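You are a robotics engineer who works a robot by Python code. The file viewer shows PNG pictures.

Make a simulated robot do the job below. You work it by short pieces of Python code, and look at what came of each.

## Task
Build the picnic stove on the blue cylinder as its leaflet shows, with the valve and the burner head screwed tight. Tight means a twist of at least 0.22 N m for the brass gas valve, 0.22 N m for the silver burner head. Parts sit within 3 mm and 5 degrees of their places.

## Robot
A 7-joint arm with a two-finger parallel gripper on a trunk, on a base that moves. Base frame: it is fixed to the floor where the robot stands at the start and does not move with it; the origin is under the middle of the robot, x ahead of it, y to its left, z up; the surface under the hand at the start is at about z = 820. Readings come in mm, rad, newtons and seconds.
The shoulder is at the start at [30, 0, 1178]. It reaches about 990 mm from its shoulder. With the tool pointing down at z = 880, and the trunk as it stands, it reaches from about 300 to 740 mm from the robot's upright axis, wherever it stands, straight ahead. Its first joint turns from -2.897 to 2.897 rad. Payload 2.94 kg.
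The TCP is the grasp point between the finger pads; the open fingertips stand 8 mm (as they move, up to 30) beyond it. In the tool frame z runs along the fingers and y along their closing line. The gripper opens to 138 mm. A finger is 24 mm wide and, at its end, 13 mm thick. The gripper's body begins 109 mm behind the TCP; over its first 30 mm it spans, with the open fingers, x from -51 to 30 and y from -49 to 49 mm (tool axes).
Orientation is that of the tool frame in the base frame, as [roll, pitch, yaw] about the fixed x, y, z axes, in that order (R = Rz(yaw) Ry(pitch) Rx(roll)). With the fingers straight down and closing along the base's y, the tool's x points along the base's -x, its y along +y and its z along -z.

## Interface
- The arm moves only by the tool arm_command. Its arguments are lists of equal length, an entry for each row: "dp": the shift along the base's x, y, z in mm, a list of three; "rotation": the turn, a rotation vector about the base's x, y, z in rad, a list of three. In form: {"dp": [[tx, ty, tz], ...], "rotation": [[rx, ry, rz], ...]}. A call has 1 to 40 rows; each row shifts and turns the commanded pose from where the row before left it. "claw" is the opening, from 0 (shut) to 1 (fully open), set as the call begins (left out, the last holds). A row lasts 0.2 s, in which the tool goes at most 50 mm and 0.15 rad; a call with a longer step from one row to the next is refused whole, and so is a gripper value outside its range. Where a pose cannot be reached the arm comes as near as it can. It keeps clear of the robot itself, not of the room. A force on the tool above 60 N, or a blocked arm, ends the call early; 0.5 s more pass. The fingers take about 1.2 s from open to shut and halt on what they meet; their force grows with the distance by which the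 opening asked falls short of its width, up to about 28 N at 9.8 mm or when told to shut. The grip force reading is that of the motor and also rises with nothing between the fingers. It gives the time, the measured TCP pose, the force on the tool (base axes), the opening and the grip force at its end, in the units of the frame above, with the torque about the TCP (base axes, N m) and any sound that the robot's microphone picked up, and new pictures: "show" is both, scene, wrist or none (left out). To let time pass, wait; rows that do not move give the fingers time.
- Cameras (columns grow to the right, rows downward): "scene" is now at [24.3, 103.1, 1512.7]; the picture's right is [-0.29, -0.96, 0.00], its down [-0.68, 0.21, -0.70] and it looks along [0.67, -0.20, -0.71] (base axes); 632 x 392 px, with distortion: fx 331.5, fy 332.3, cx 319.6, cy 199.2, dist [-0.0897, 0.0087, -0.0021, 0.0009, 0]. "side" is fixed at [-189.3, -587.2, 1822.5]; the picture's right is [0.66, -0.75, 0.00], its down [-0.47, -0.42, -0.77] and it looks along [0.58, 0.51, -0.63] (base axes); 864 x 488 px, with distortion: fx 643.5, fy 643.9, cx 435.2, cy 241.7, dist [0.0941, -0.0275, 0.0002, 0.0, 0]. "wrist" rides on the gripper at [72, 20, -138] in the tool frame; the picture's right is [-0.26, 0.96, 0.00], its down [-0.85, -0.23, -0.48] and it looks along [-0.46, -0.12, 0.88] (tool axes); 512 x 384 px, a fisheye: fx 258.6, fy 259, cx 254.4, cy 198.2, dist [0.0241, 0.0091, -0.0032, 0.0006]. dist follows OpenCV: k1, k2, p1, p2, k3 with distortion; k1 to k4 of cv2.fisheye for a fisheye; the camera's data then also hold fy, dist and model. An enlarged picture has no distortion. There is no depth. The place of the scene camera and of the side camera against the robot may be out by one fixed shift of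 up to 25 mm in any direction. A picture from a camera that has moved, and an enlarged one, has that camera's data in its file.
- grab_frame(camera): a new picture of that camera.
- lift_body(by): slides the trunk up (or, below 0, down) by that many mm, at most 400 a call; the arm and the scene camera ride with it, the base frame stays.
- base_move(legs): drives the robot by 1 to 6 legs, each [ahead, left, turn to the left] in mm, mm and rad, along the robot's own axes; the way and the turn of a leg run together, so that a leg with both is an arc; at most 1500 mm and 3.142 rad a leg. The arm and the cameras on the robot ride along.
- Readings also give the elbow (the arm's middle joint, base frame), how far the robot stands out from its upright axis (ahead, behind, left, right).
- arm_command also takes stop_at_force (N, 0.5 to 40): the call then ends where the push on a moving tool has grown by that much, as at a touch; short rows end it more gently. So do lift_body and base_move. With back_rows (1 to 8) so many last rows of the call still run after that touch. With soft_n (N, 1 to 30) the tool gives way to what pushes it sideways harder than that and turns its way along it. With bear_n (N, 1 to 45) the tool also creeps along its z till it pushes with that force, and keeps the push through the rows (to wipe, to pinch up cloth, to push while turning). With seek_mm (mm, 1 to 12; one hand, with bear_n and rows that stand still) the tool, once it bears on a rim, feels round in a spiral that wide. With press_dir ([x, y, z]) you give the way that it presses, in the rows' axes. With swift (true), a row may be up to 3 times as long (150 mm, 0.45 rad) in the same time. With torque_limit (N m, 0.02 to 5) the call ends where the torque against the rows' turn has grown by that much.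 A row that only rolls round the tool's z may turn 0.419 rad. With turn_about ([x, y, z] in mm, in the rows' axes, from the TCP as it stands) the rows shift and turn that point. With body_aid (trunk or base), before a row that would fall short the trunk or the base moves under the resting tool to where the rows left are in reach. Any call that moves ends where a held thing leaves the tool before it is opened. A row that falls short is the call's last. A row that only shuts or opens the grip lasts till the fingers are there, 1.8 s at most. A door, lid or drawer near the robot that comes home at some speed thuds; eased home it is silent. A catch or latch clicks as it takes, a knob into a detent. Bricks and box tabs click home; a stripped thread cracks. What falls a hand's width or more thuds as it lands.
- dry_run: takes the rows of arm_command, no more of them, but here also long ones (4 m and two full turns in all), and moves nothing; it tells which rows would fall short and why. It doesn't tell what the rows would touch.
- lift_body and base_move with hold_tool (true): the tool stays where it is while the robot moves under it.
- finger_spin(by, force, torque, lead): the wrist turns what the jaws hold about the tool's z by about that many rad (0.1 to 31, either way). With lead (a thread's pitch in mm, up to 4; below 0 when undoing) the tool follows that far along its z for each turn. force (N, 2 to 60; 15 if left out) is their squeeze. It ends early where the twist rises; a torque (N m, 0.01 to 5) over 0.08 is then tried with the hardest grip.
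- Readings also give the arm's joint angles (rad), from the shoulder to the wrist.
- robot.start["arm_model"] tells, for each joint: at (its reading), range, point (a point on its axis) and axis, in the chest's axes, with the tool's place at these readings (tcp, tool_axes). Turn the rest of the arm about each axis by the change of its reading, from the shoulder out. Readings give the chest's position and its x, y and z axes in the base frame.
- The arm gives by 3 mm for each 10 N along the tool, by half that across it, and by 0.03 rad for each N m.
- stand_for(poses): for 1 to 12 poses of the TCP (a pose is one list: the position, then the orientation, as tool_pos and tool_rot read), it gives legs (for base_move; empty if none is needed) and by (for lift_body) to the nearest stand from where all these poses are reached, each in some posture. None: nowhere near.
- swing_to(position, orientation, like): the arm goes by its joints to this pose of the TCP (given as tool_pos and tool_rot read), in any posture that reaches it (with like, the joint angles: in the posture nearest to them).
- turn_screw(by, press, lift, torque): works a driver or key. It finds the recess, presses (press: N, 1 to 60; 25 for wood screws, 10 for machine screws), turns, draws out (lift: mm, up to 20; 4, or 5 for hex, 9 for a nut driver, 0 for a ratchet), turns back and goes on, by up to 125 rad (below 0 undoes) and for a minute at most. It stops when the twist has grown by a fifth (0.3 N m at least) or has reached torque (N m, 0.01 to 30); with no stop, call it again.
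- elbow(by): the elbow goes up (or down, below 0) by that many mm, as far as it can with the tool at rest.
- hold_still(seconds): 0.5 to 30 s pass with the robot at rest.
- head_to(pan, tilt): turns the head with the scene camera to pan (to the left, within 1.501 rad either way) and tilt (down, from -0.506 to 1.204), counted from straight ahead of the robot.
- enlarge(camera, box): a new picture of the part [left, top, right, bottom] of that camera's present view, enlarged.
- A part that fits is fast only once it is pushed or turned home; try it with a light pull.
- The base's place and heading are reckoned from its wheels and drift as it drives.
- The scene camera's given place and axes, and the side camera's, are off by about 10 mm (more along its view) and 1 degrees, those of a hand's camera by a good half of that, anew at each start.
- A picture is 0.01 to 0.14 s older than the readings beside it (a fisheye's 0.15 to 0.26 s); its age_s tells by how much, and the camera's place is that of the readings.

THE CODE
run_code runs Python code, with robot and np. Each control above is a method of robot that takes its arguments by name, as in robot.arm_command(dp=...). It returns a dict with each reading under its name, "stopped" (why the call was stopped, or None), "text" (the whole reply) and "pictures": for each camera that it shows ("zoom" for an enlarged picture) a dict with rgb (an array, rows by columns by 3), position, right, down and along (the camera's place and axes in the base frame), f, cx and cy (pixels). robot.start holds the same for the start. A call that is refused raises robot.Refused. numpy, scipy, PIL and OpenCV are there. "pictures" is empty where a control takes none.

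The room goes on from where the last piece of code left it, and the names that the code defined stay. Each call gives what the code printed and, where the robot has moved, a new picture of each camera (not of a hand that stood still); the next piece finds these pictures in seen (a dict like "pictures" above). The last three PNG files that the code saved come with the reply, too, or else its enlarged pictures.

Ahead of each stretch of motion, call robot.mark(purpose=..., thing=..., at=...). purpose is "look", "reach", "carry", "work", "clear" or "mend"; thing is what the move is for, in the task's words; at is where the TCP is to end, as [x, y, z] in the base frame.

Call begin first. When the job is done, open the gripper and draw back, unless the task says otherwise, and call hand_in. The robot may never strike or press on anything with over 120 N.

Request:
begin()

```text
The code runs in /workdir/runs/start0.
clock: 0.0
tool_pos: [440.9, -47.1, 1222.7]
tool_rot: [-3.141, 0.0, 3.142]
force: [0.2, -0.6, -0.6]
moment: [-0.01, 0.02, 0.01]
finger_gap: 137.9
grip_force: 0.2
joint angles: [0.007, 0.084, -0.117, 1.695, 0.01, 1.363, -0.126]
elbow: [93.5, -5.1, 1534.7]
trunk travel left (down, up): [-398.0, 56.0]
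robot x, y, heading: [0.5, 2.0, 0.001]
stands out: [492.0, 283.0, 283.0, 283.0]
chest position: [-0.8, -0.7, 1178.1]
chest axes: [[1.0, 0.0, 0.0], [0.0, 1.0, 0.0], [0.0, 0.0, 1.0]]
head pan, tilt: [-0.297, 0.794]
at 0 s; pictures: scene, wrist, side
```

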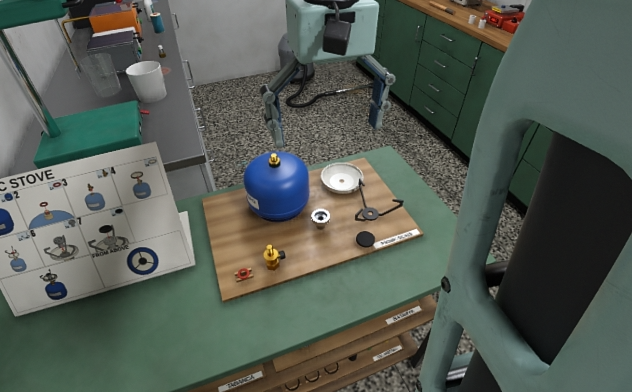

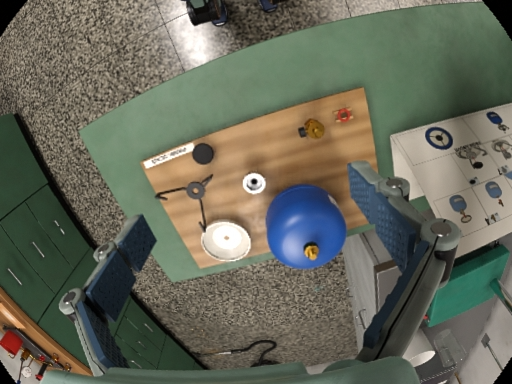

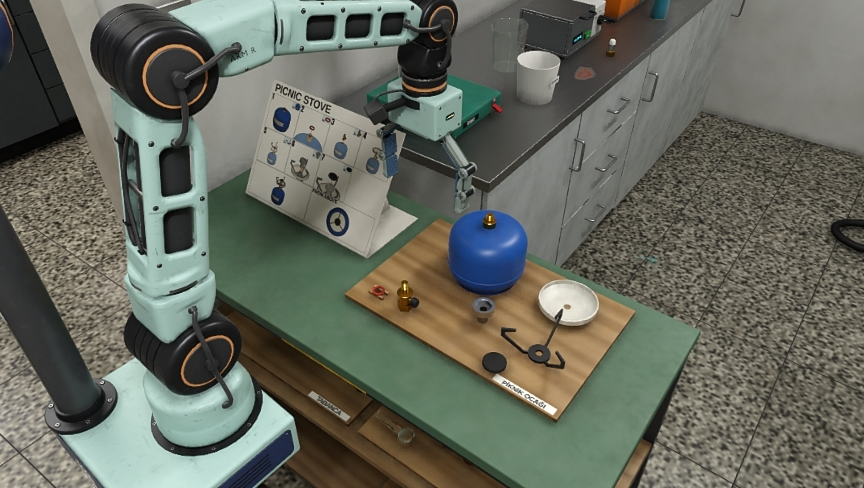

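```python
from PIL import Image
def save(p,name):
    Image.fromarray(p['rgb']).save(name)
r=robot.enlarge(camera='side',box=[240,70,420,260]); save(r['pictures']['zoom'],'a.png'); print(r['text'])
r=robot.enlarge(camera='scene',box=[0,140,200,320]); save(r['pictures']['zoom'],'b.png')
r=robot.enlarge(camera='scene',box=[200,130,440,310]); save(r['pictures']['zoom'],'c.png')
print(robot.start.keys())
print(robot.start['arm_model'])
```

```text
2.58 times; it has an f, cx and cy of its own
dict_keys(['stopped', 'text', 'clock', 'tool_pos', 'tool_rot', 'force', 'moment', 'finger_gap', 'grip_force', 'joint angles', 'elbow', 'trunk travel left (down, up)', 'robot x, y, heading', 'stands out', 'chest position', 'chest axes', 'head pan, tilt', 'pictures', 'arm_model'])
{'at': [0.00681, 0.08343, -0.11746, 1.69471, 0.00995, 1.36397, -0.12584], 'range': [[-2.86234, 2.86234], [-1.46608, 2.05949], [-2.56563, 2.56563], [0.03491, 2.56563], [-2.86234, 2.86234], [-2.00713, 2.00713], [-3.00197, 3.00197]], 'point': [[30.0, 0.0, -140.0], [30.0, 0.0, 0.0], [39.0, -0.1, 107.6], [93.8, -4.4, 355.9], [209.6, -18.7, 366.4], [440.7, -48.0, 317.5], [440.7, -48.0, 247.5]], 'axis': [[0.0, 0.0, -1.0], [0.0067, 1.0, 0.0], [0.0834, -0.0006, 0.9965], [0.1235, 0.9923, -0.0098], [0.9709, -0.1229, -0.2054], [0.1255, 0.9921, -0.0001], [0.0, -0.0001, -1.0]], 'slides': [False, False, False, False, False, False, False], 'tcp': [440.7, -48.0, 45.5], 'tool_axes': [[-1.0, 0.0001, 0.0], [0.0001, 1.0, -0.0001], [0.0, -0.0001, -1.0]]}
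at 0 s; pictures: a.png, b.png, c.png
```

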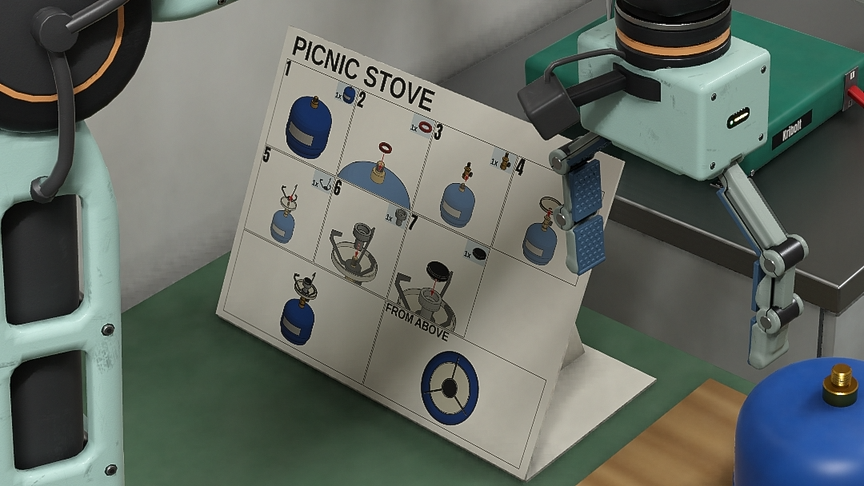

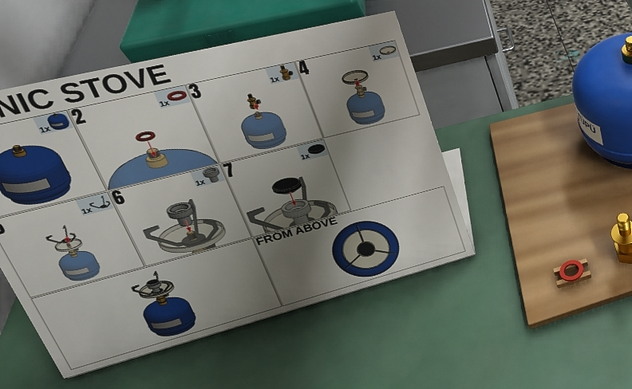

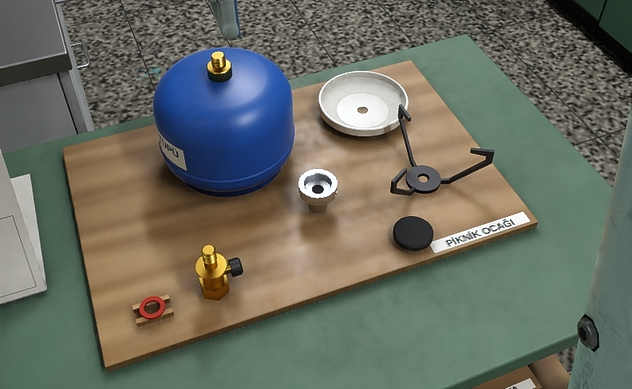

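```python
def zoom(cam,box,name=None,sc=1):
    r=robot.enlarge(camera=cam,box=box); p=r['pictures']['zoom']
    if name:
        im=Image.fromarray(p['rgb'])
        if sc!=1: im=im.resize((int(im.width*sc),int(im.height*sc)),Image.LANCZOS)
        im.save(name)
    return p
p=zoom('scene',[15,170,115,232],'a.png',1.7)
p=zoom('scene',[30,205,130,267],'b.png',1.7)
p=zoom('scene',[70,150,170,212],'c.png',1.7)
print({k:v for k,v in p.items() if k!='rgb'})
```

```text
{'position': array([  24.3,  103.1, 1512.7]), 'right': array([-0.2923, -0.9563,  0.    ]), 'down': array([-0.6816,  0.2083, -0.7014]), 'along': array([ 0.6708, -0.205 , -0.7127]), 'f': 1870.4, 'cx': 1493.4, 'cy': 300.7, 'age_s': 0.029}
at 0 s; pictures: a.png, b.png, c.png
```

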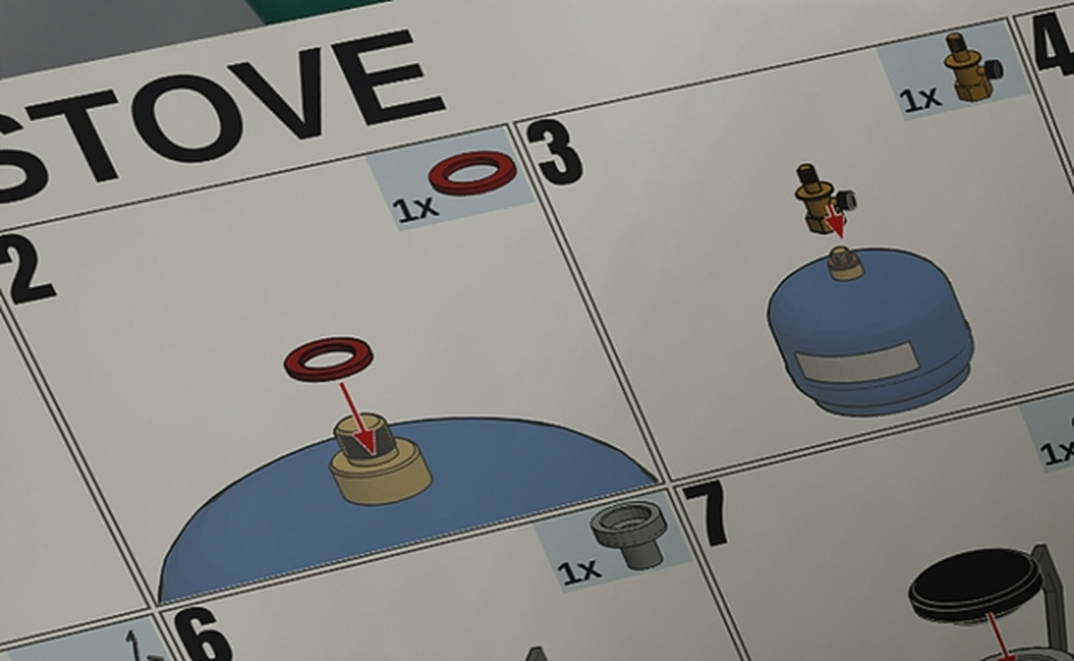

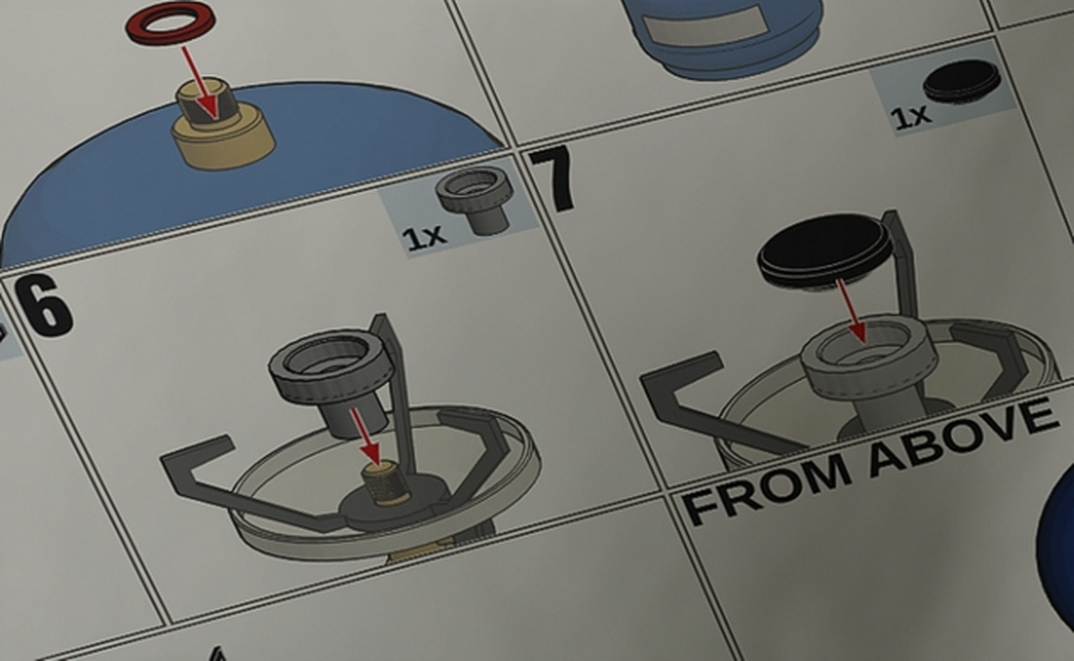

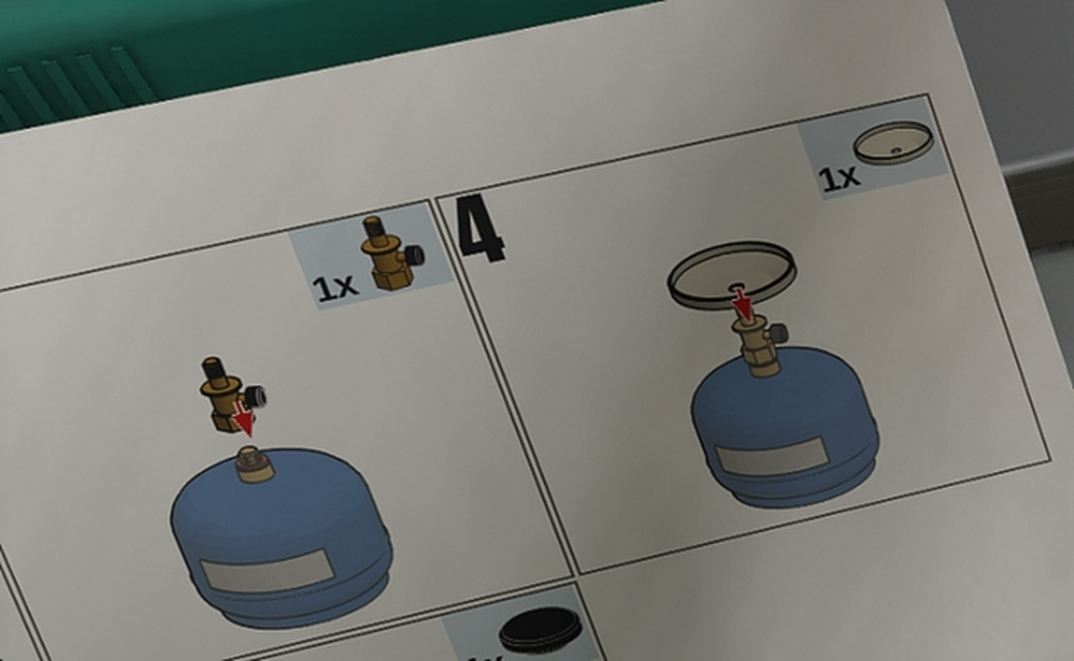

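```python
p=zoom('scene',[0,240,100,302],'a.png',1.7)
p=zoom('scene',[85,230,185,292],'b.png',1.7)
p=zoom('side',[245,130,375,210],'c.png',1.5)
```

```text
at 0 s; pictures: a.png, b.png, c.png
```

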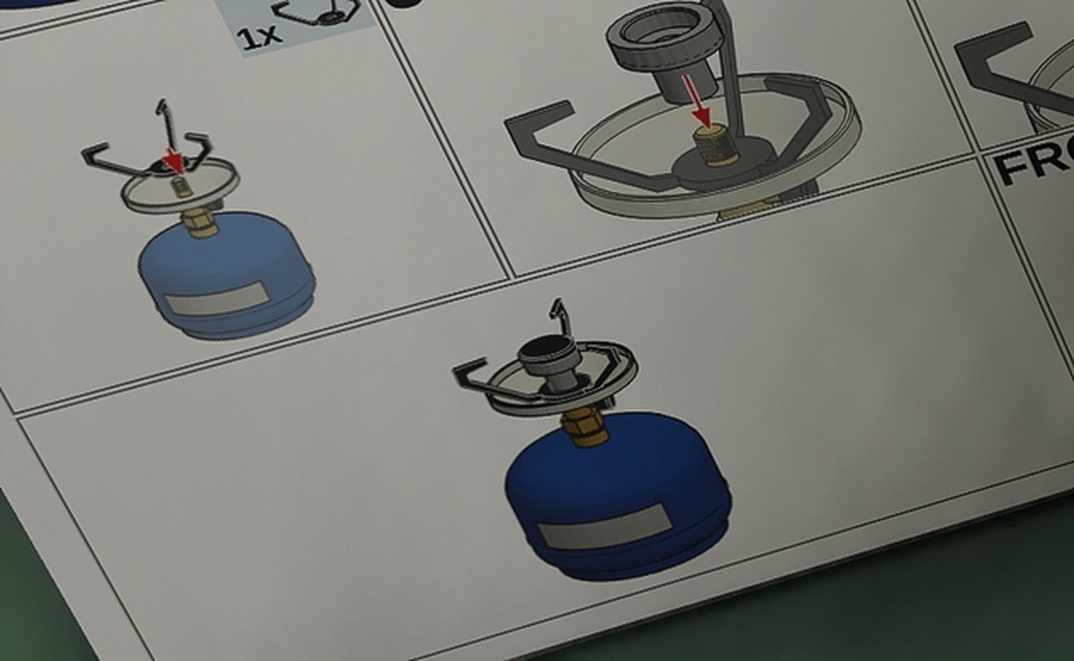

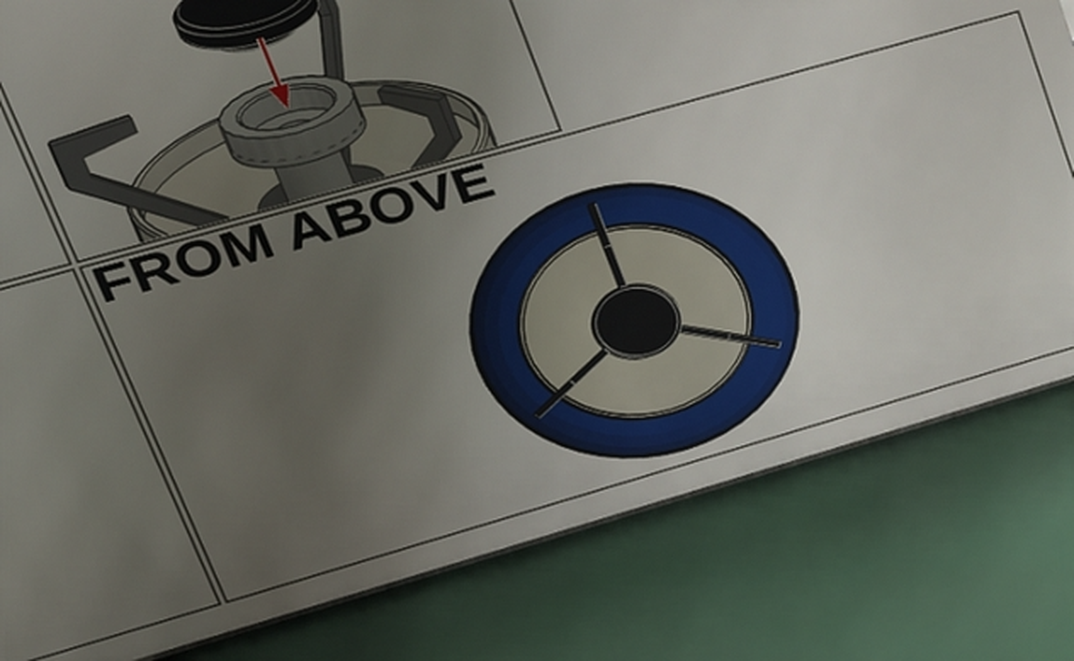

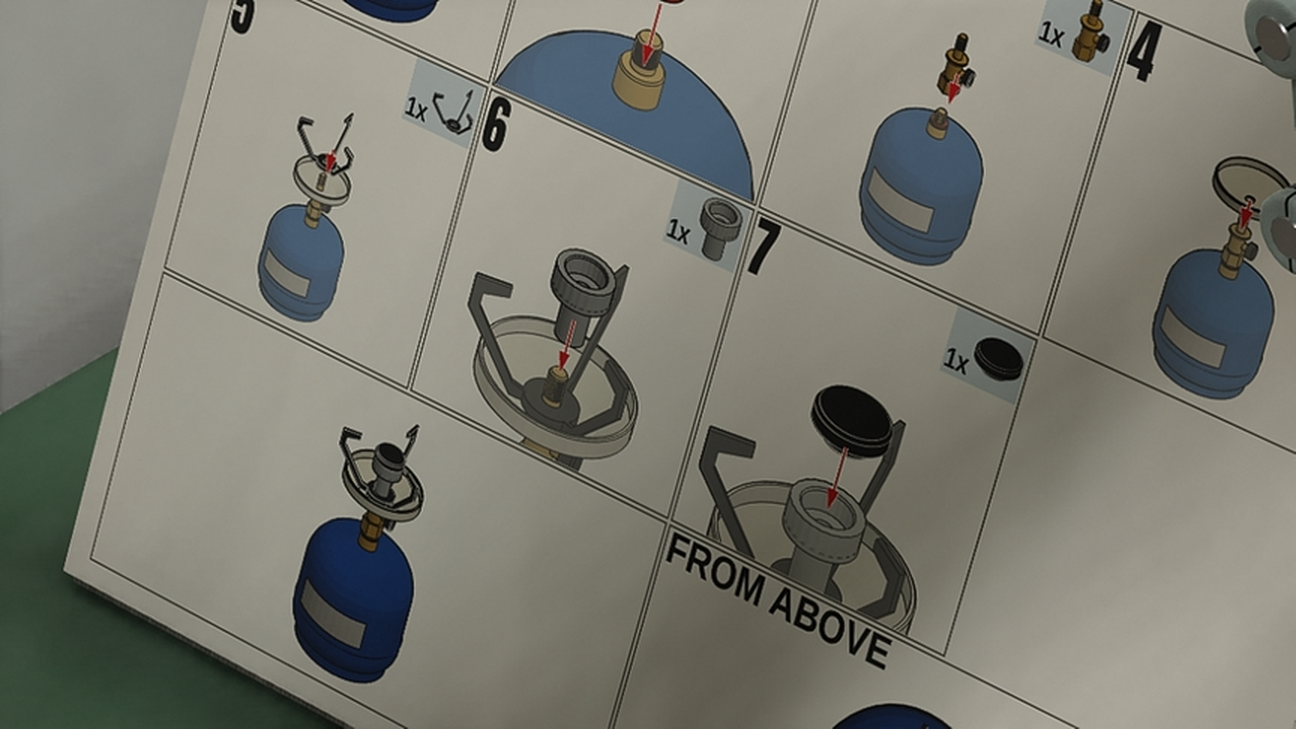

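```python
Z={}
Z['sc_wv']=zoom('scene',[215,235,305,291],'a.png',1.7)
Z['sd_wv']=zoom('side',[345,265,455,327],'b.png',1.3)
Z['wr_wv']=zoom('wrist',[285,90,365,150],'c.png',2)
for k,p in Z.items(): print(k,p['rgb'].shape,{k:v for k,v in p.items() if k!='rgb'})
```

```text
sc_wv (389, 632, 3) {'position': array([  24.3,  103.1, 1512.7]), 'right': array([-0.2923, -0.9563,  0.    ]), 'down': array([-0.6816,  0.2083, -0.7014]), 'along': array([ 0.6708, -0.205 , -0.7127]), 'f': 2243.0, 'cx': 725.9, 'cy': -242.4, 'age_s': 0.029}
sd_wv (486, 864, 3) {'position': array([-189.3, -587.2, 1822.5]), 'right': array([ 0.6634, -0.7482,  0.    ]), 'down': array([-0.4749, -0.4211, -0.7728]), 'along': array([ 0.5782,  0.5127, -0.6347]), 'f': 5060.0, 'cx': 708.1, 'cy': -182.8, 'age_s': 0.09}
wr_wv (512, 512, 3) {'position': array([ 369.4,  -29.3, 1360. ]), 'right': array([2.628e-01, 9.648e-01, 3.000e-04]), 'down': array([ 0.8485, -0.2312,  0.476 ]), 'along': array([ 0.4594, -0.1248, -0.8795]), 'f': 1417.7, 'cx': -170.9, 'cy': 723.2, 'age_s': 0.232}
at 0 s; pictures: a.png, b.png, c.png
```

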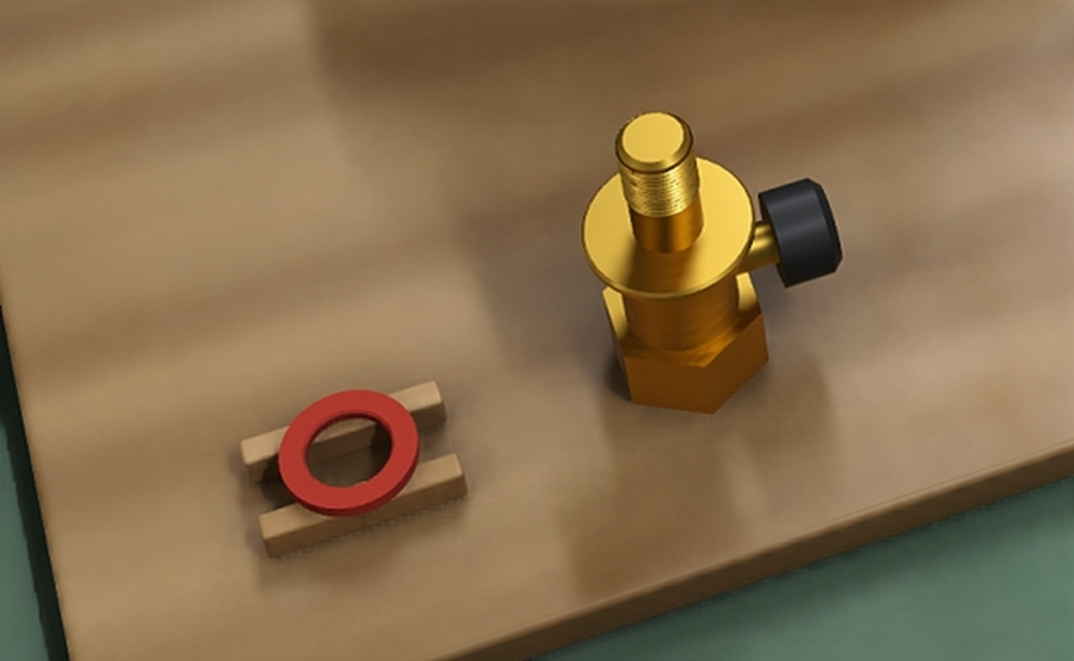

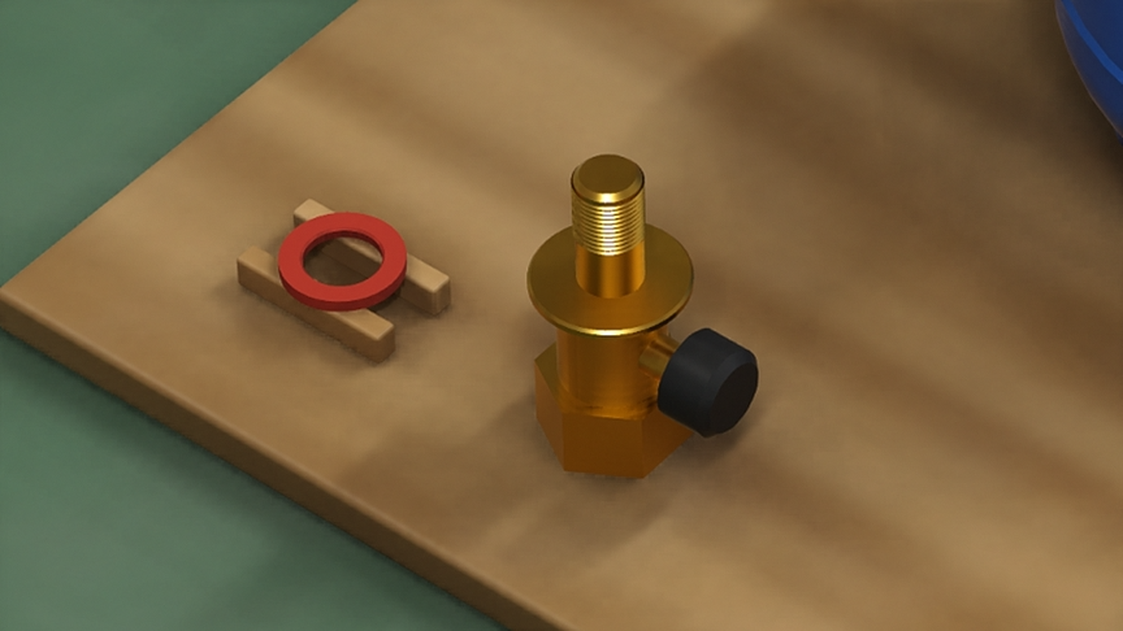

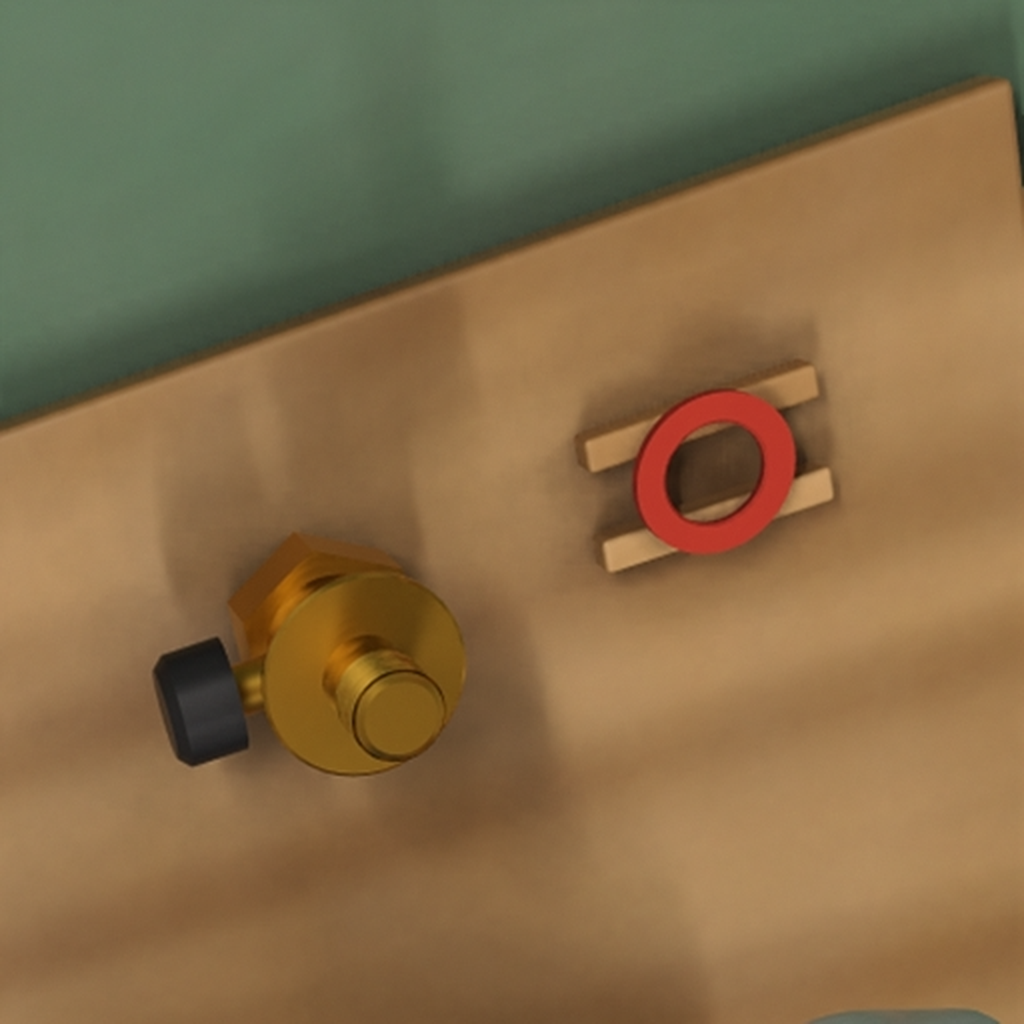

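```python
Z['sc_cy']=zoom('scene',[230,140,320,196],'a.png',1.7)
Z['sd_cy']=zoom('side',[435,195,545,257],'b.png',1.3)
Z['wr_cy']=zoom('wrist',[275,215,345,285],'c.png',2)
```

```text
at 0 s; pictures: a.png, b.png, c.png
```

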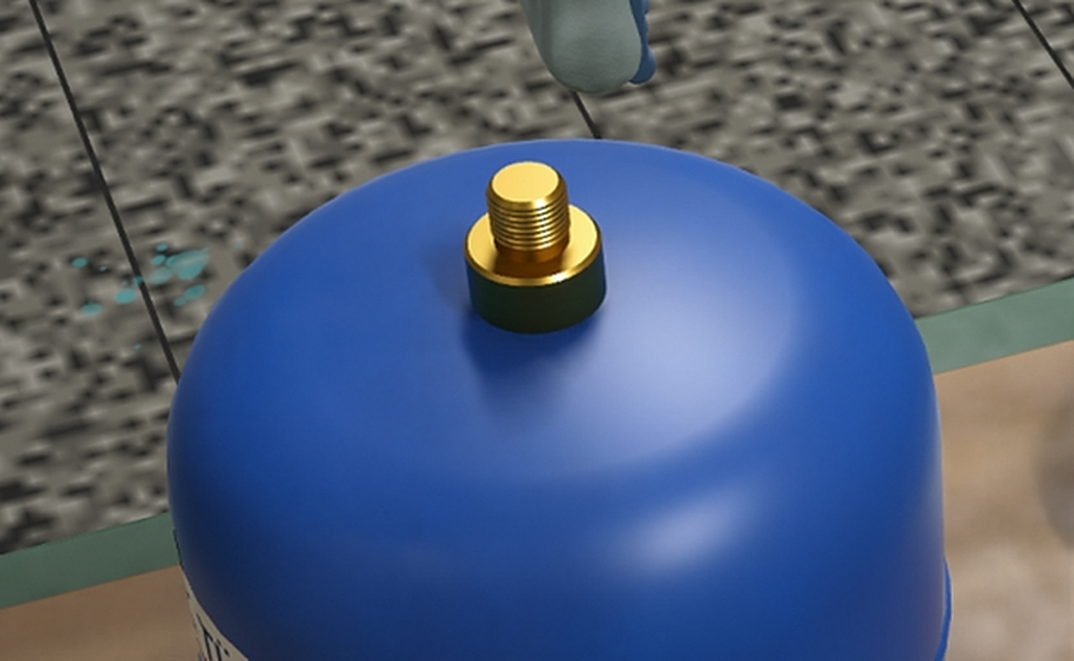

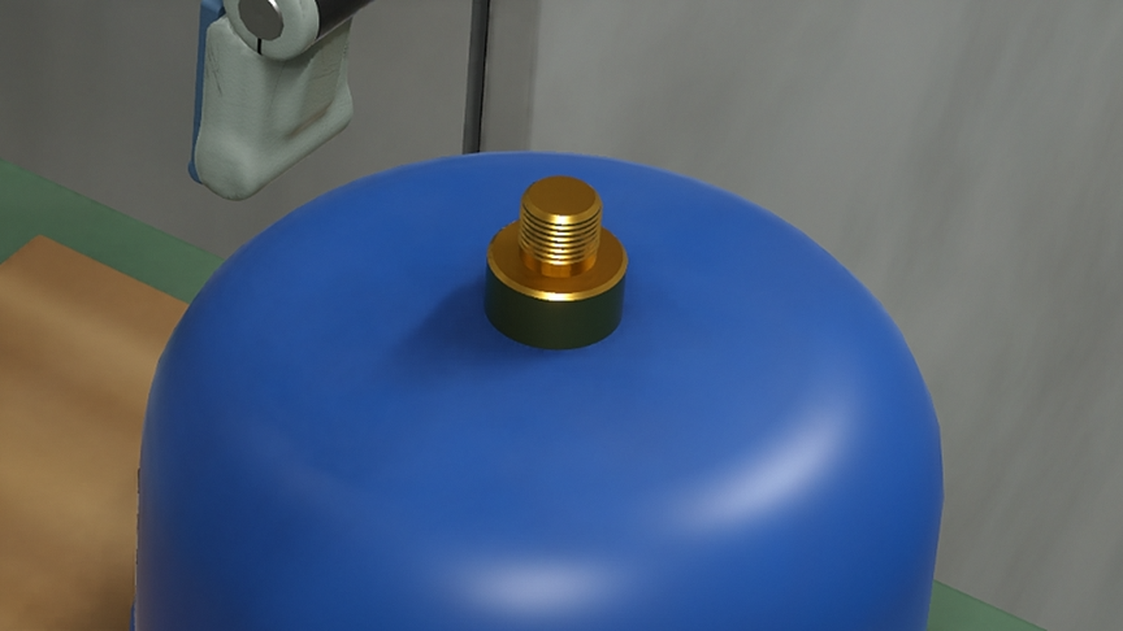

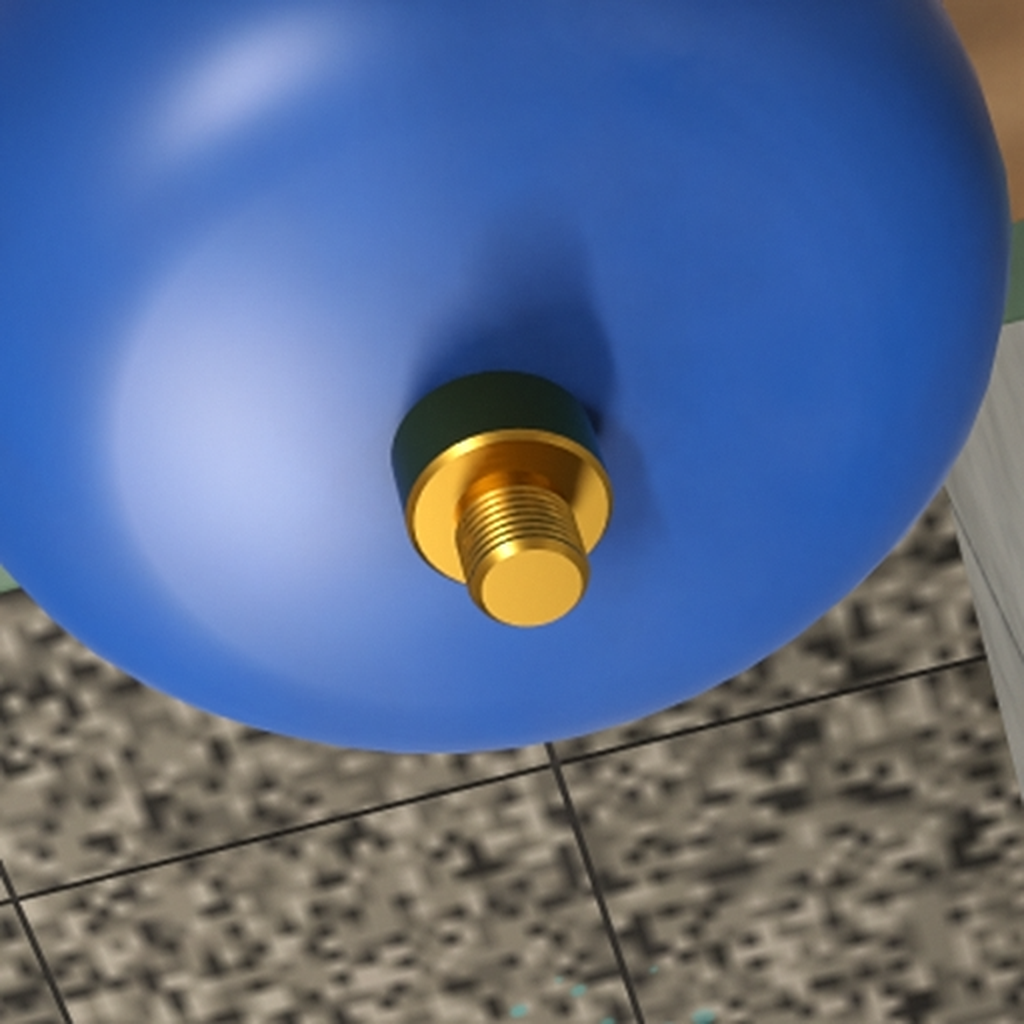

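```python
Z['sc_bc']=zoom('scene',[300,198,390,254],'a.png',1.7)
Z['sd_bc']=zoom('side',[420,290,575,377],'b.png',1.3)
Z['wr_bc']=zoom('wrist',[185,125,270,210],'c.png',2)
```

```text
at 0 s; pictures: a.png, b.png, c.png
```

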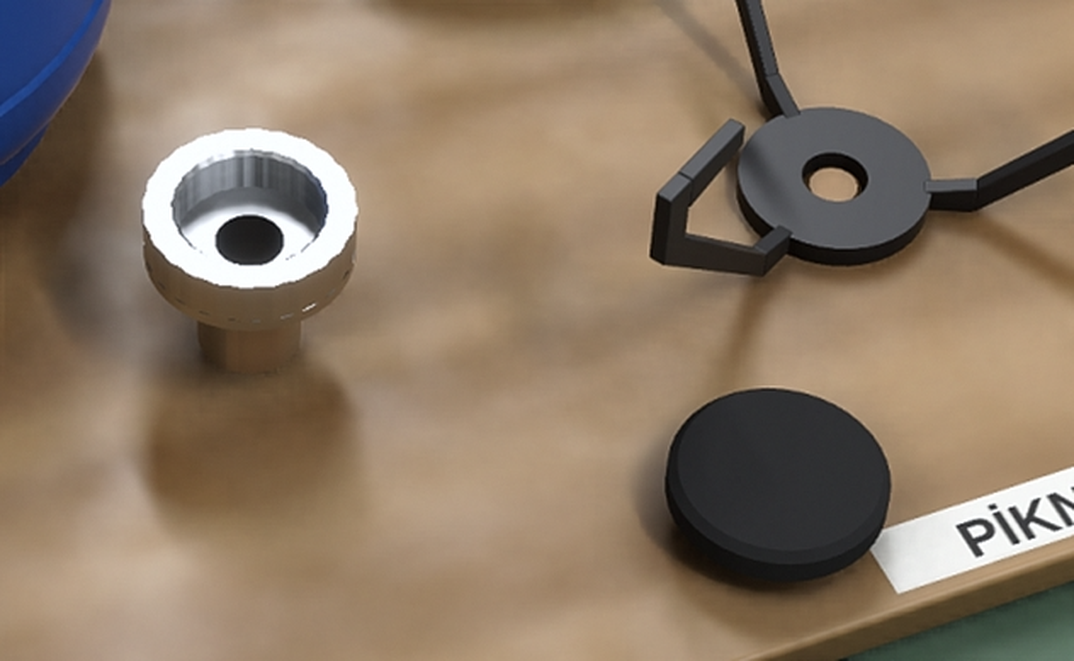

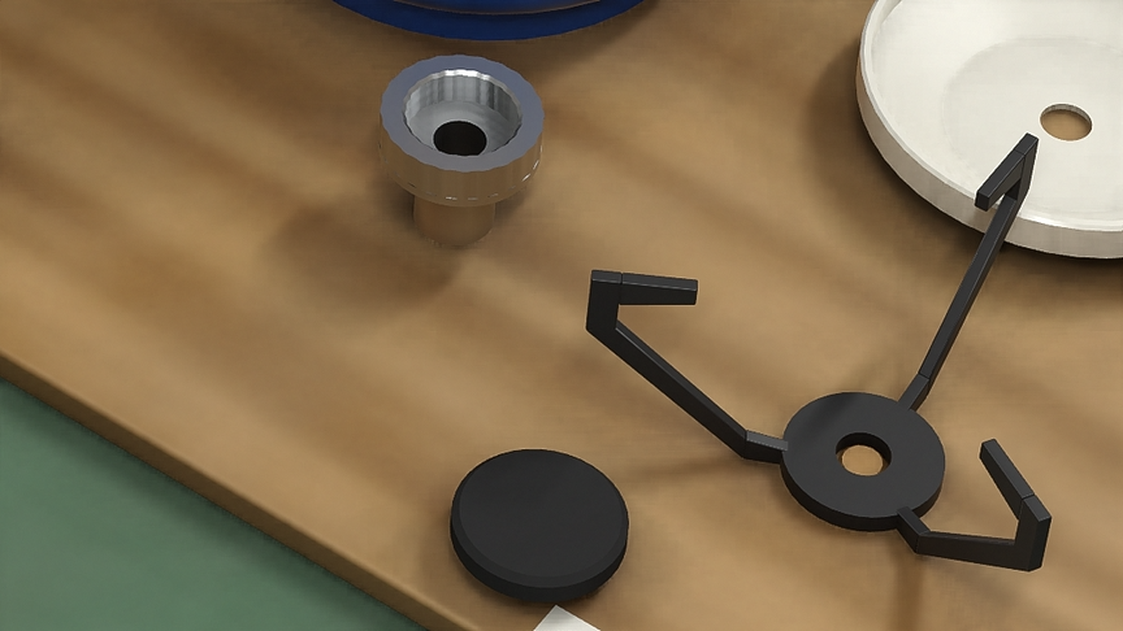

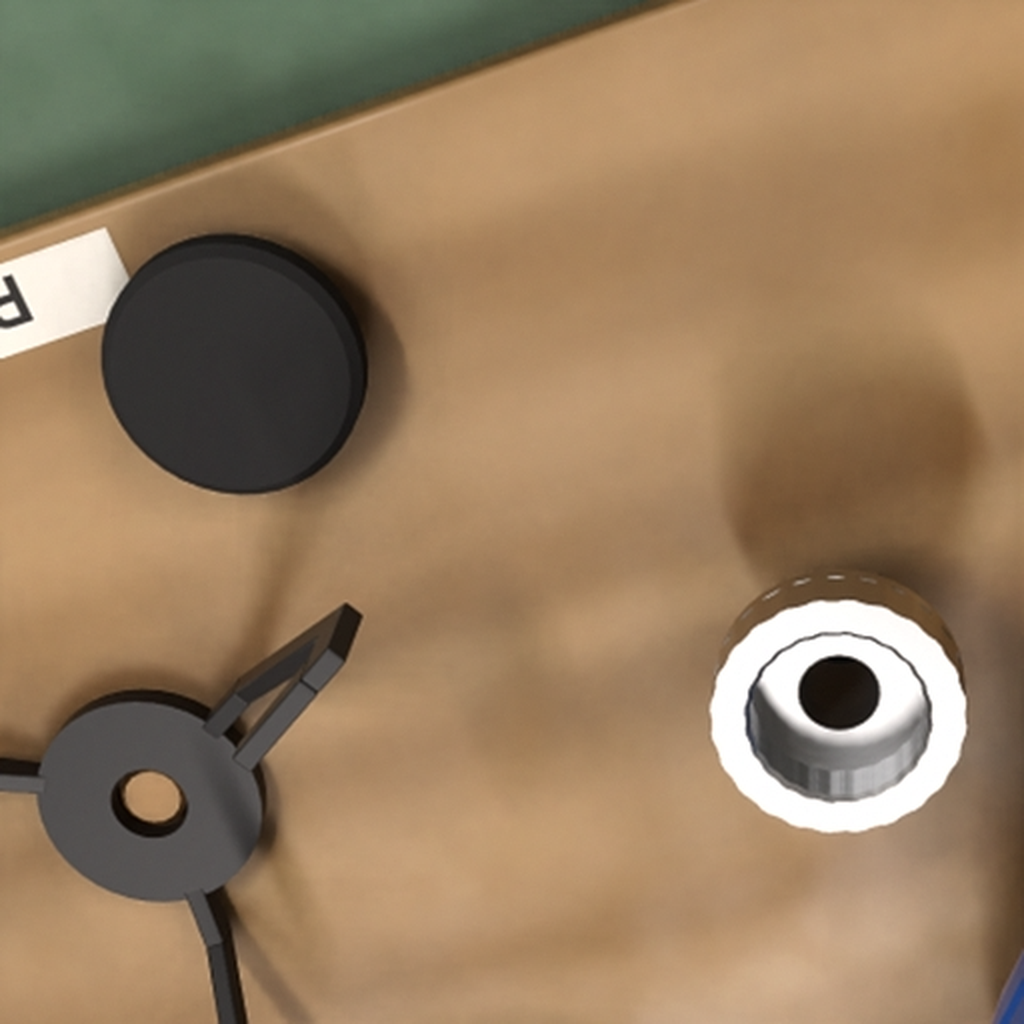

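```python
Z['sc_dp']=zoom('scene',[305,155,420,227],'a.png',1.7)
Z['sd_dp']=zoom('side',[460,275,640,376],'b.png',1.3)
Z['wr_dp']=zoom('wrist',[150,160,260,270],'c.png',2)
```

```text
at 0 s; pictures: a.png, b.png, c.png
```

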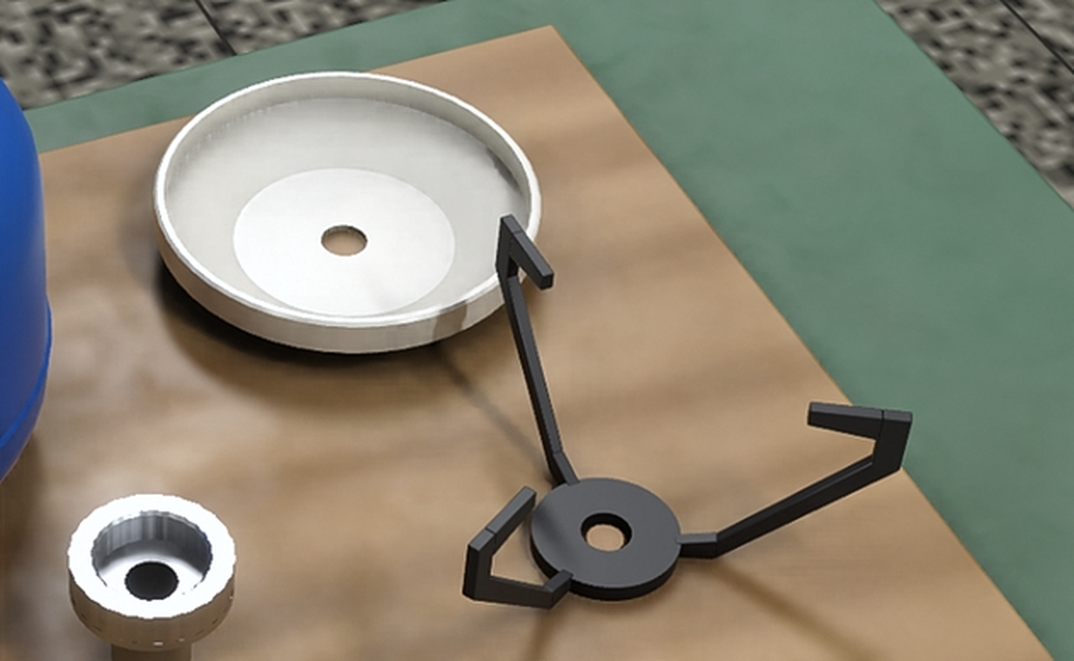

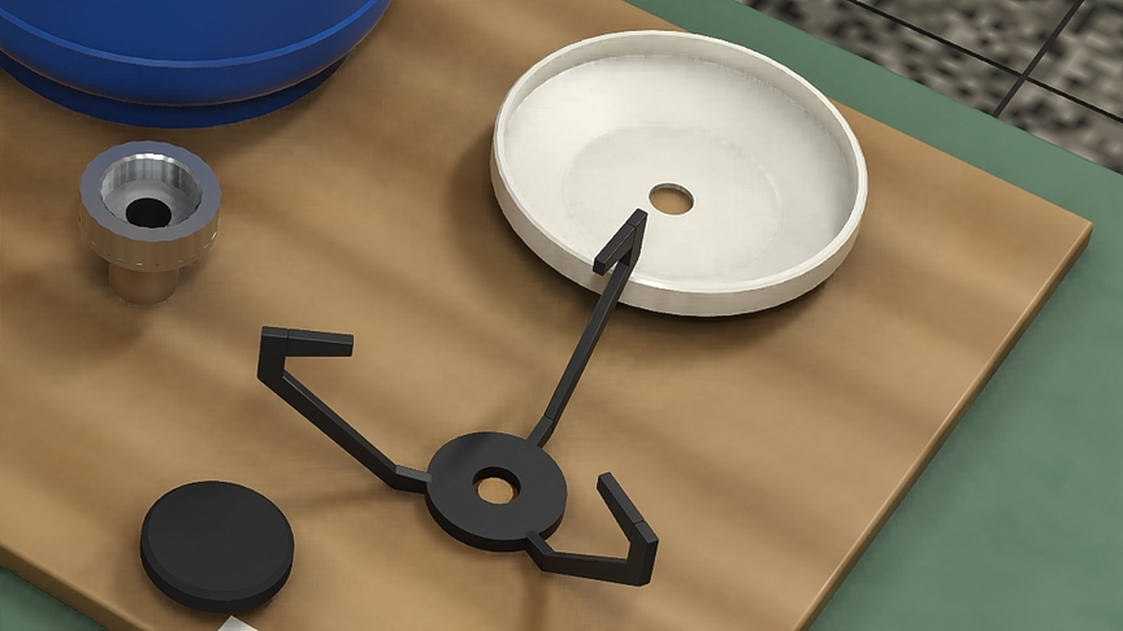

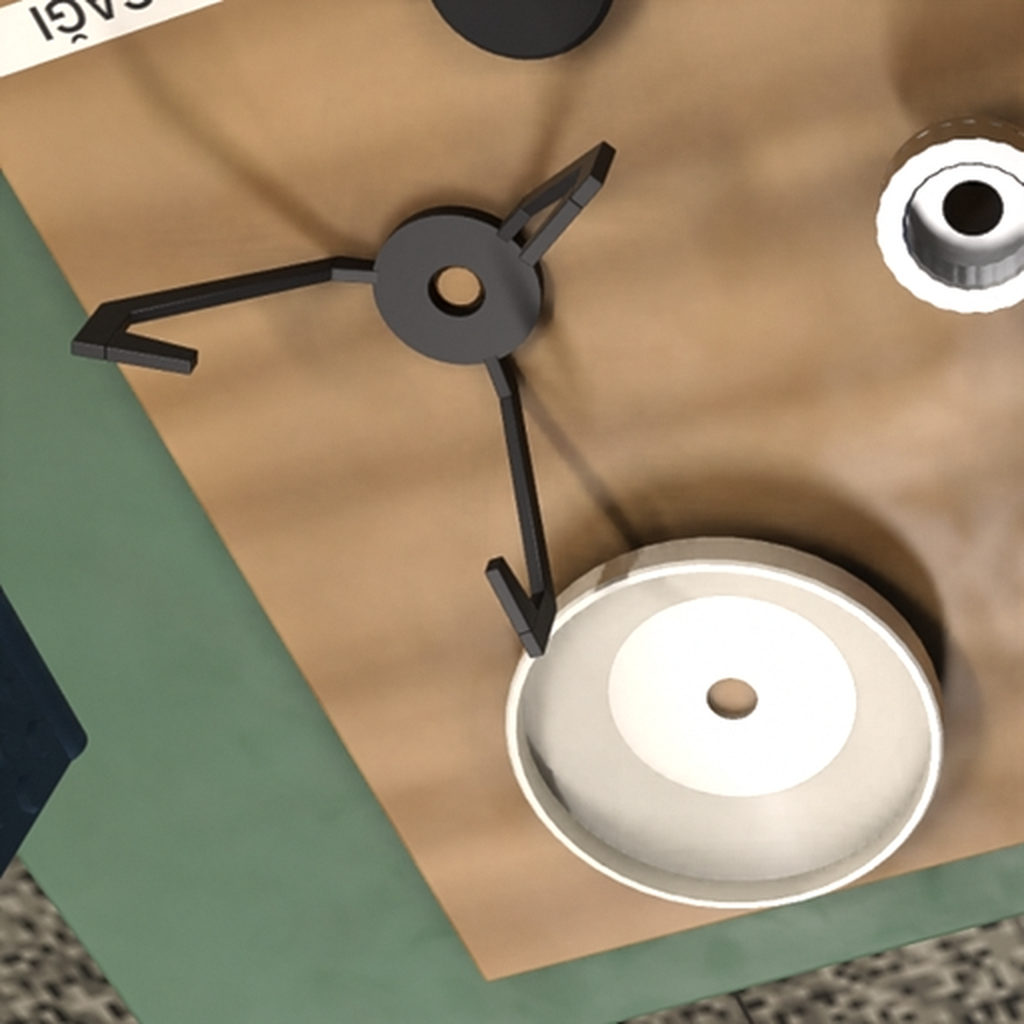

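```python
from scipy.spatial.transform import Rotation as Rot
from scipy.optimize import least_squares
import cv2
def camR(p):
    R=np.array([p['right'],p['down'],p['along']],float).T
    u,s,vt=np.linalg.svd(R); return u@vt
def ray(p,uv):
    d=camR(p)@np.array([(uv[0]-p['cx'])/p['f'],(uv[1]-p['cy'])/p['f'],1]); return np.array(p['position'],float),d/np.linalg.norm(d)
def tri(rs):
    A=np.zeros((3,3));b=np.zeros(3)
    for o,d in rs:
        M=np.eye(3)-np.outer(d,d);A+=M;b+=M@o
    X=np.linalg.solve(A,b)
    return X,[np.linalg.norm(np.cross(X-o,d)) for o,d in rs]
SC={'sc':1.7,'sd':1.3,'wr':2}
def un(k,uv): s=SC[k[:2]]; return ((uv[0]+.5)/s-.5,(uv[1]+.5)/s-.5)
pts={
'washer':[('sc_wv',(349,450)),('sd_wv',(343,257)),('wr_wv',(716,472))],
'vtop':[('sc_wv',(653,139)),('sd_wv',(608,177)),('wr_wv',(400,718))],
'vfl':[('sc_wv',(668,224)),('sd_wv',(610,276)),('wr_wv',(365,675))],
'stud':[('sc_cy',(525,183)),('sd_cy',(562,196)),('wr_cy',(530,587))],
'boss':[('sc_cy',(534,240)),('sd_cy',(557,254)),('wr_cy',(510,513))],
'burner':[('sc_bc',(250,208)),('sd_bc',(462,112)),('wr_bc',(839,716))],
'cap':[('sc_bc',(779,468)),('sd_bc',(540,512)),('wr_bc',(228,369))],
'rest':[('sc_bc',(834,177)),('sd_bc',(864,454)),('wr_bc',(149,803))],
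'dish':[('sc_dp',(344,240)),('sd_dp',(671,199)),('wr_dp',(732,698))],
'bfr':[('sc_dp',(552,27)),('sd_dp',(1092,222)),('wr_dp',(488,980))],
'tip1':[('sc_dp',(506,216)),('sd_dp',(642,210)),('wr_dp',(535,655))],
'tip2':[('sc_dp',(912,415)),('sd_dp',(652,541)),('wr_dp',(72,349))],
'tip3':[('sc_dp',(474,547)),('sd_dp',(262,331)),('wr_dp',(596,180))],
'in1':[('sc_dp',(548,276)),('sd_dp',(598,262)),('wr_dp',(493,571))],
'in2':[('sc_dp',(811,406)),('sd_dp',(604,475)),('wr_dp',(191,367))],
'in3':[('sc_dp',(529,489)),('sd_dp',(353,339)),('wr_dp',(526,259))],
}
for n,l in pts.items():
    X,e=tri([ray(Z[k],un(k,uv)) for k,uv in l]); print(n,X.round(1),np.round(e,1))
def proj(p,X,c=np.zeros(6)):
    R=camR(p)@Rot.from_rotvec(c[3:]).as_matrix(); o=np.array(p['position'])+camR(p)@c[:3]
    q=(np.atleast_2d(X)-o)@R
    return np.c_[p['f']*q[:,0]/q[:,2]+p['cx'],p['f']*q[:,1]/q[:,2]+p['cy']]
names=list(pts)
def res(x):
    C={'sc':x[:6],'sd':x[6:12],'wr':x[12:18]}; P=dict(zip(names,x[18:].reshape(-1,3)))
    r=[]
    for n,l in pts.items():
        for k,uv in l: r+=list((proj(Z[k],P[n],C[k[:2]])[0]-un(k,uv))/0.8)
    r+=list(C['sc'][:3]/15)+list(C['sc'][3:]/0.012)+list(C['sd'][:3]/15)+list(C['sd'][3:]/0.012)+list(C['wr'][:3]/3.5)+list(C['wr'][3:]/0.006)
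    r+=list((P['vtop']-P['vfl'])[:2]/0.3)+list((P['stud']-P['boss'])[:2]/0.3)
    return np.array(r)
x0=np.r_[np.zeros(18),np.concatenate([tri([ray(Z[k],un(k,uv)) for k,uv in pts[n]])[0] for n in names])]
s=least_squares(res,x0,x_scale='jac'); print(s.cost)
print(s.x[:18].reshape(3,6).round(4))
P0=dict(zip(names,s.x[18:].reshape(-1,3)))
for n in names: print(n,P0[n].round(1))
C0={'sc':s.x[:6],'sd':s.x[6:12],'wr':s.x[12:18]}
```

```text
washer [480.1 145.8 860.5] [16.2 21.3 29.4]
vtop [486.5  74.4 927.1] [16.4 18.4 28.4]
vfl [486.2  74.8 900.2] [16.6 18.3 28.4]
stud [ 661.1   11.2 1036.4] [18.5  9.3 23. ]
boss [ 661.1   11.3 1022. ] [18.4  9.3 23. ]
burner [555.  -66.6 912.9] [17.5  9.9 23.2]
cap [ 479.9 -153.8  883.2] [16.3 10.  22. ]
rest [ 555.4 -199.7  877.5] [15.8  7.  19.3]
dish [ 689.1 -172.   880.9] [15.8  4.6 17.2]
bfr [ 773.4 -276.5  876. ] [14.   3.7 12.5]
tip1 [ 624.8 -193.8  939.7] [14.8  4.3 16. ]
tip2 [ 523.8 -266.4  933.8] [13.9  6.  16.7]
tip3 [ 514.1 -139.   935.1] [16.   8.7 21.1]
in1 [ 600.2 -195.6  937.9] [14.9  4.9 16.9]
in2 [ 534.9 -242.8  934. ] [14.1  5.9 16.8]
in3 [ 528.3 -160.2  935.5] [15.6  7.4 19.5]
17.725756672558997
[[ 1.40610e+01 -1.27660e+01  3.30328e+01  6.70000e-03  1.40000e-03
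   1.27000e-02]
 [ 2.39653e+01  7.15470e+00 -1.08883e+01 -1.15000e-02  1.47000e-02
   2.10000e-03]
 [ 2.12400e+00 -1.80220e+00 -1.79230e+00 -9.00000e-04 -1.20000e-03
  -3.00000e-03]]
washer [498.9 127.8 844.4]
vtop [508.2  57.6 905.4]
vfl [508.1  57.8 877.5]
stud [707.1  -4.7 999.2]
boss [707.   -4.7 984. ]
burner [588.3 -87.6 875. ]
cap [ 506.2 -178.6  848.3]
rest [ 588.3 -228.2  837.5]
dish [ 736.  -200.7  834.2]
bfr [ 825.9 -312.7  829. ]
tip1 [ 665.3 -223.4  898.6]
tip2 [ 553.  -298.   898.6]
tip3 [ 543.8 -163.6  899.4]
in1 [ 638.  -224.9  897.8]
in2 [ 565.5 -273.5  897.8]
in3 [ 559.3 -186.3  898.9]
at 0 s; pictures: none, as the robot has not moved
```

```python
Z['sc_g0']=zoom('scene',[245,50,410,152],'a.png',1.7)
Z['sd_g0']=zoom('side',[335,110,525,217],'b.png',1.3)
Z['wr_gR0']=zoom('wrist',[335,150,465,280],'c.png',2)
```

```text
at 0 s; pictures: a.png, b.png, c.png
```

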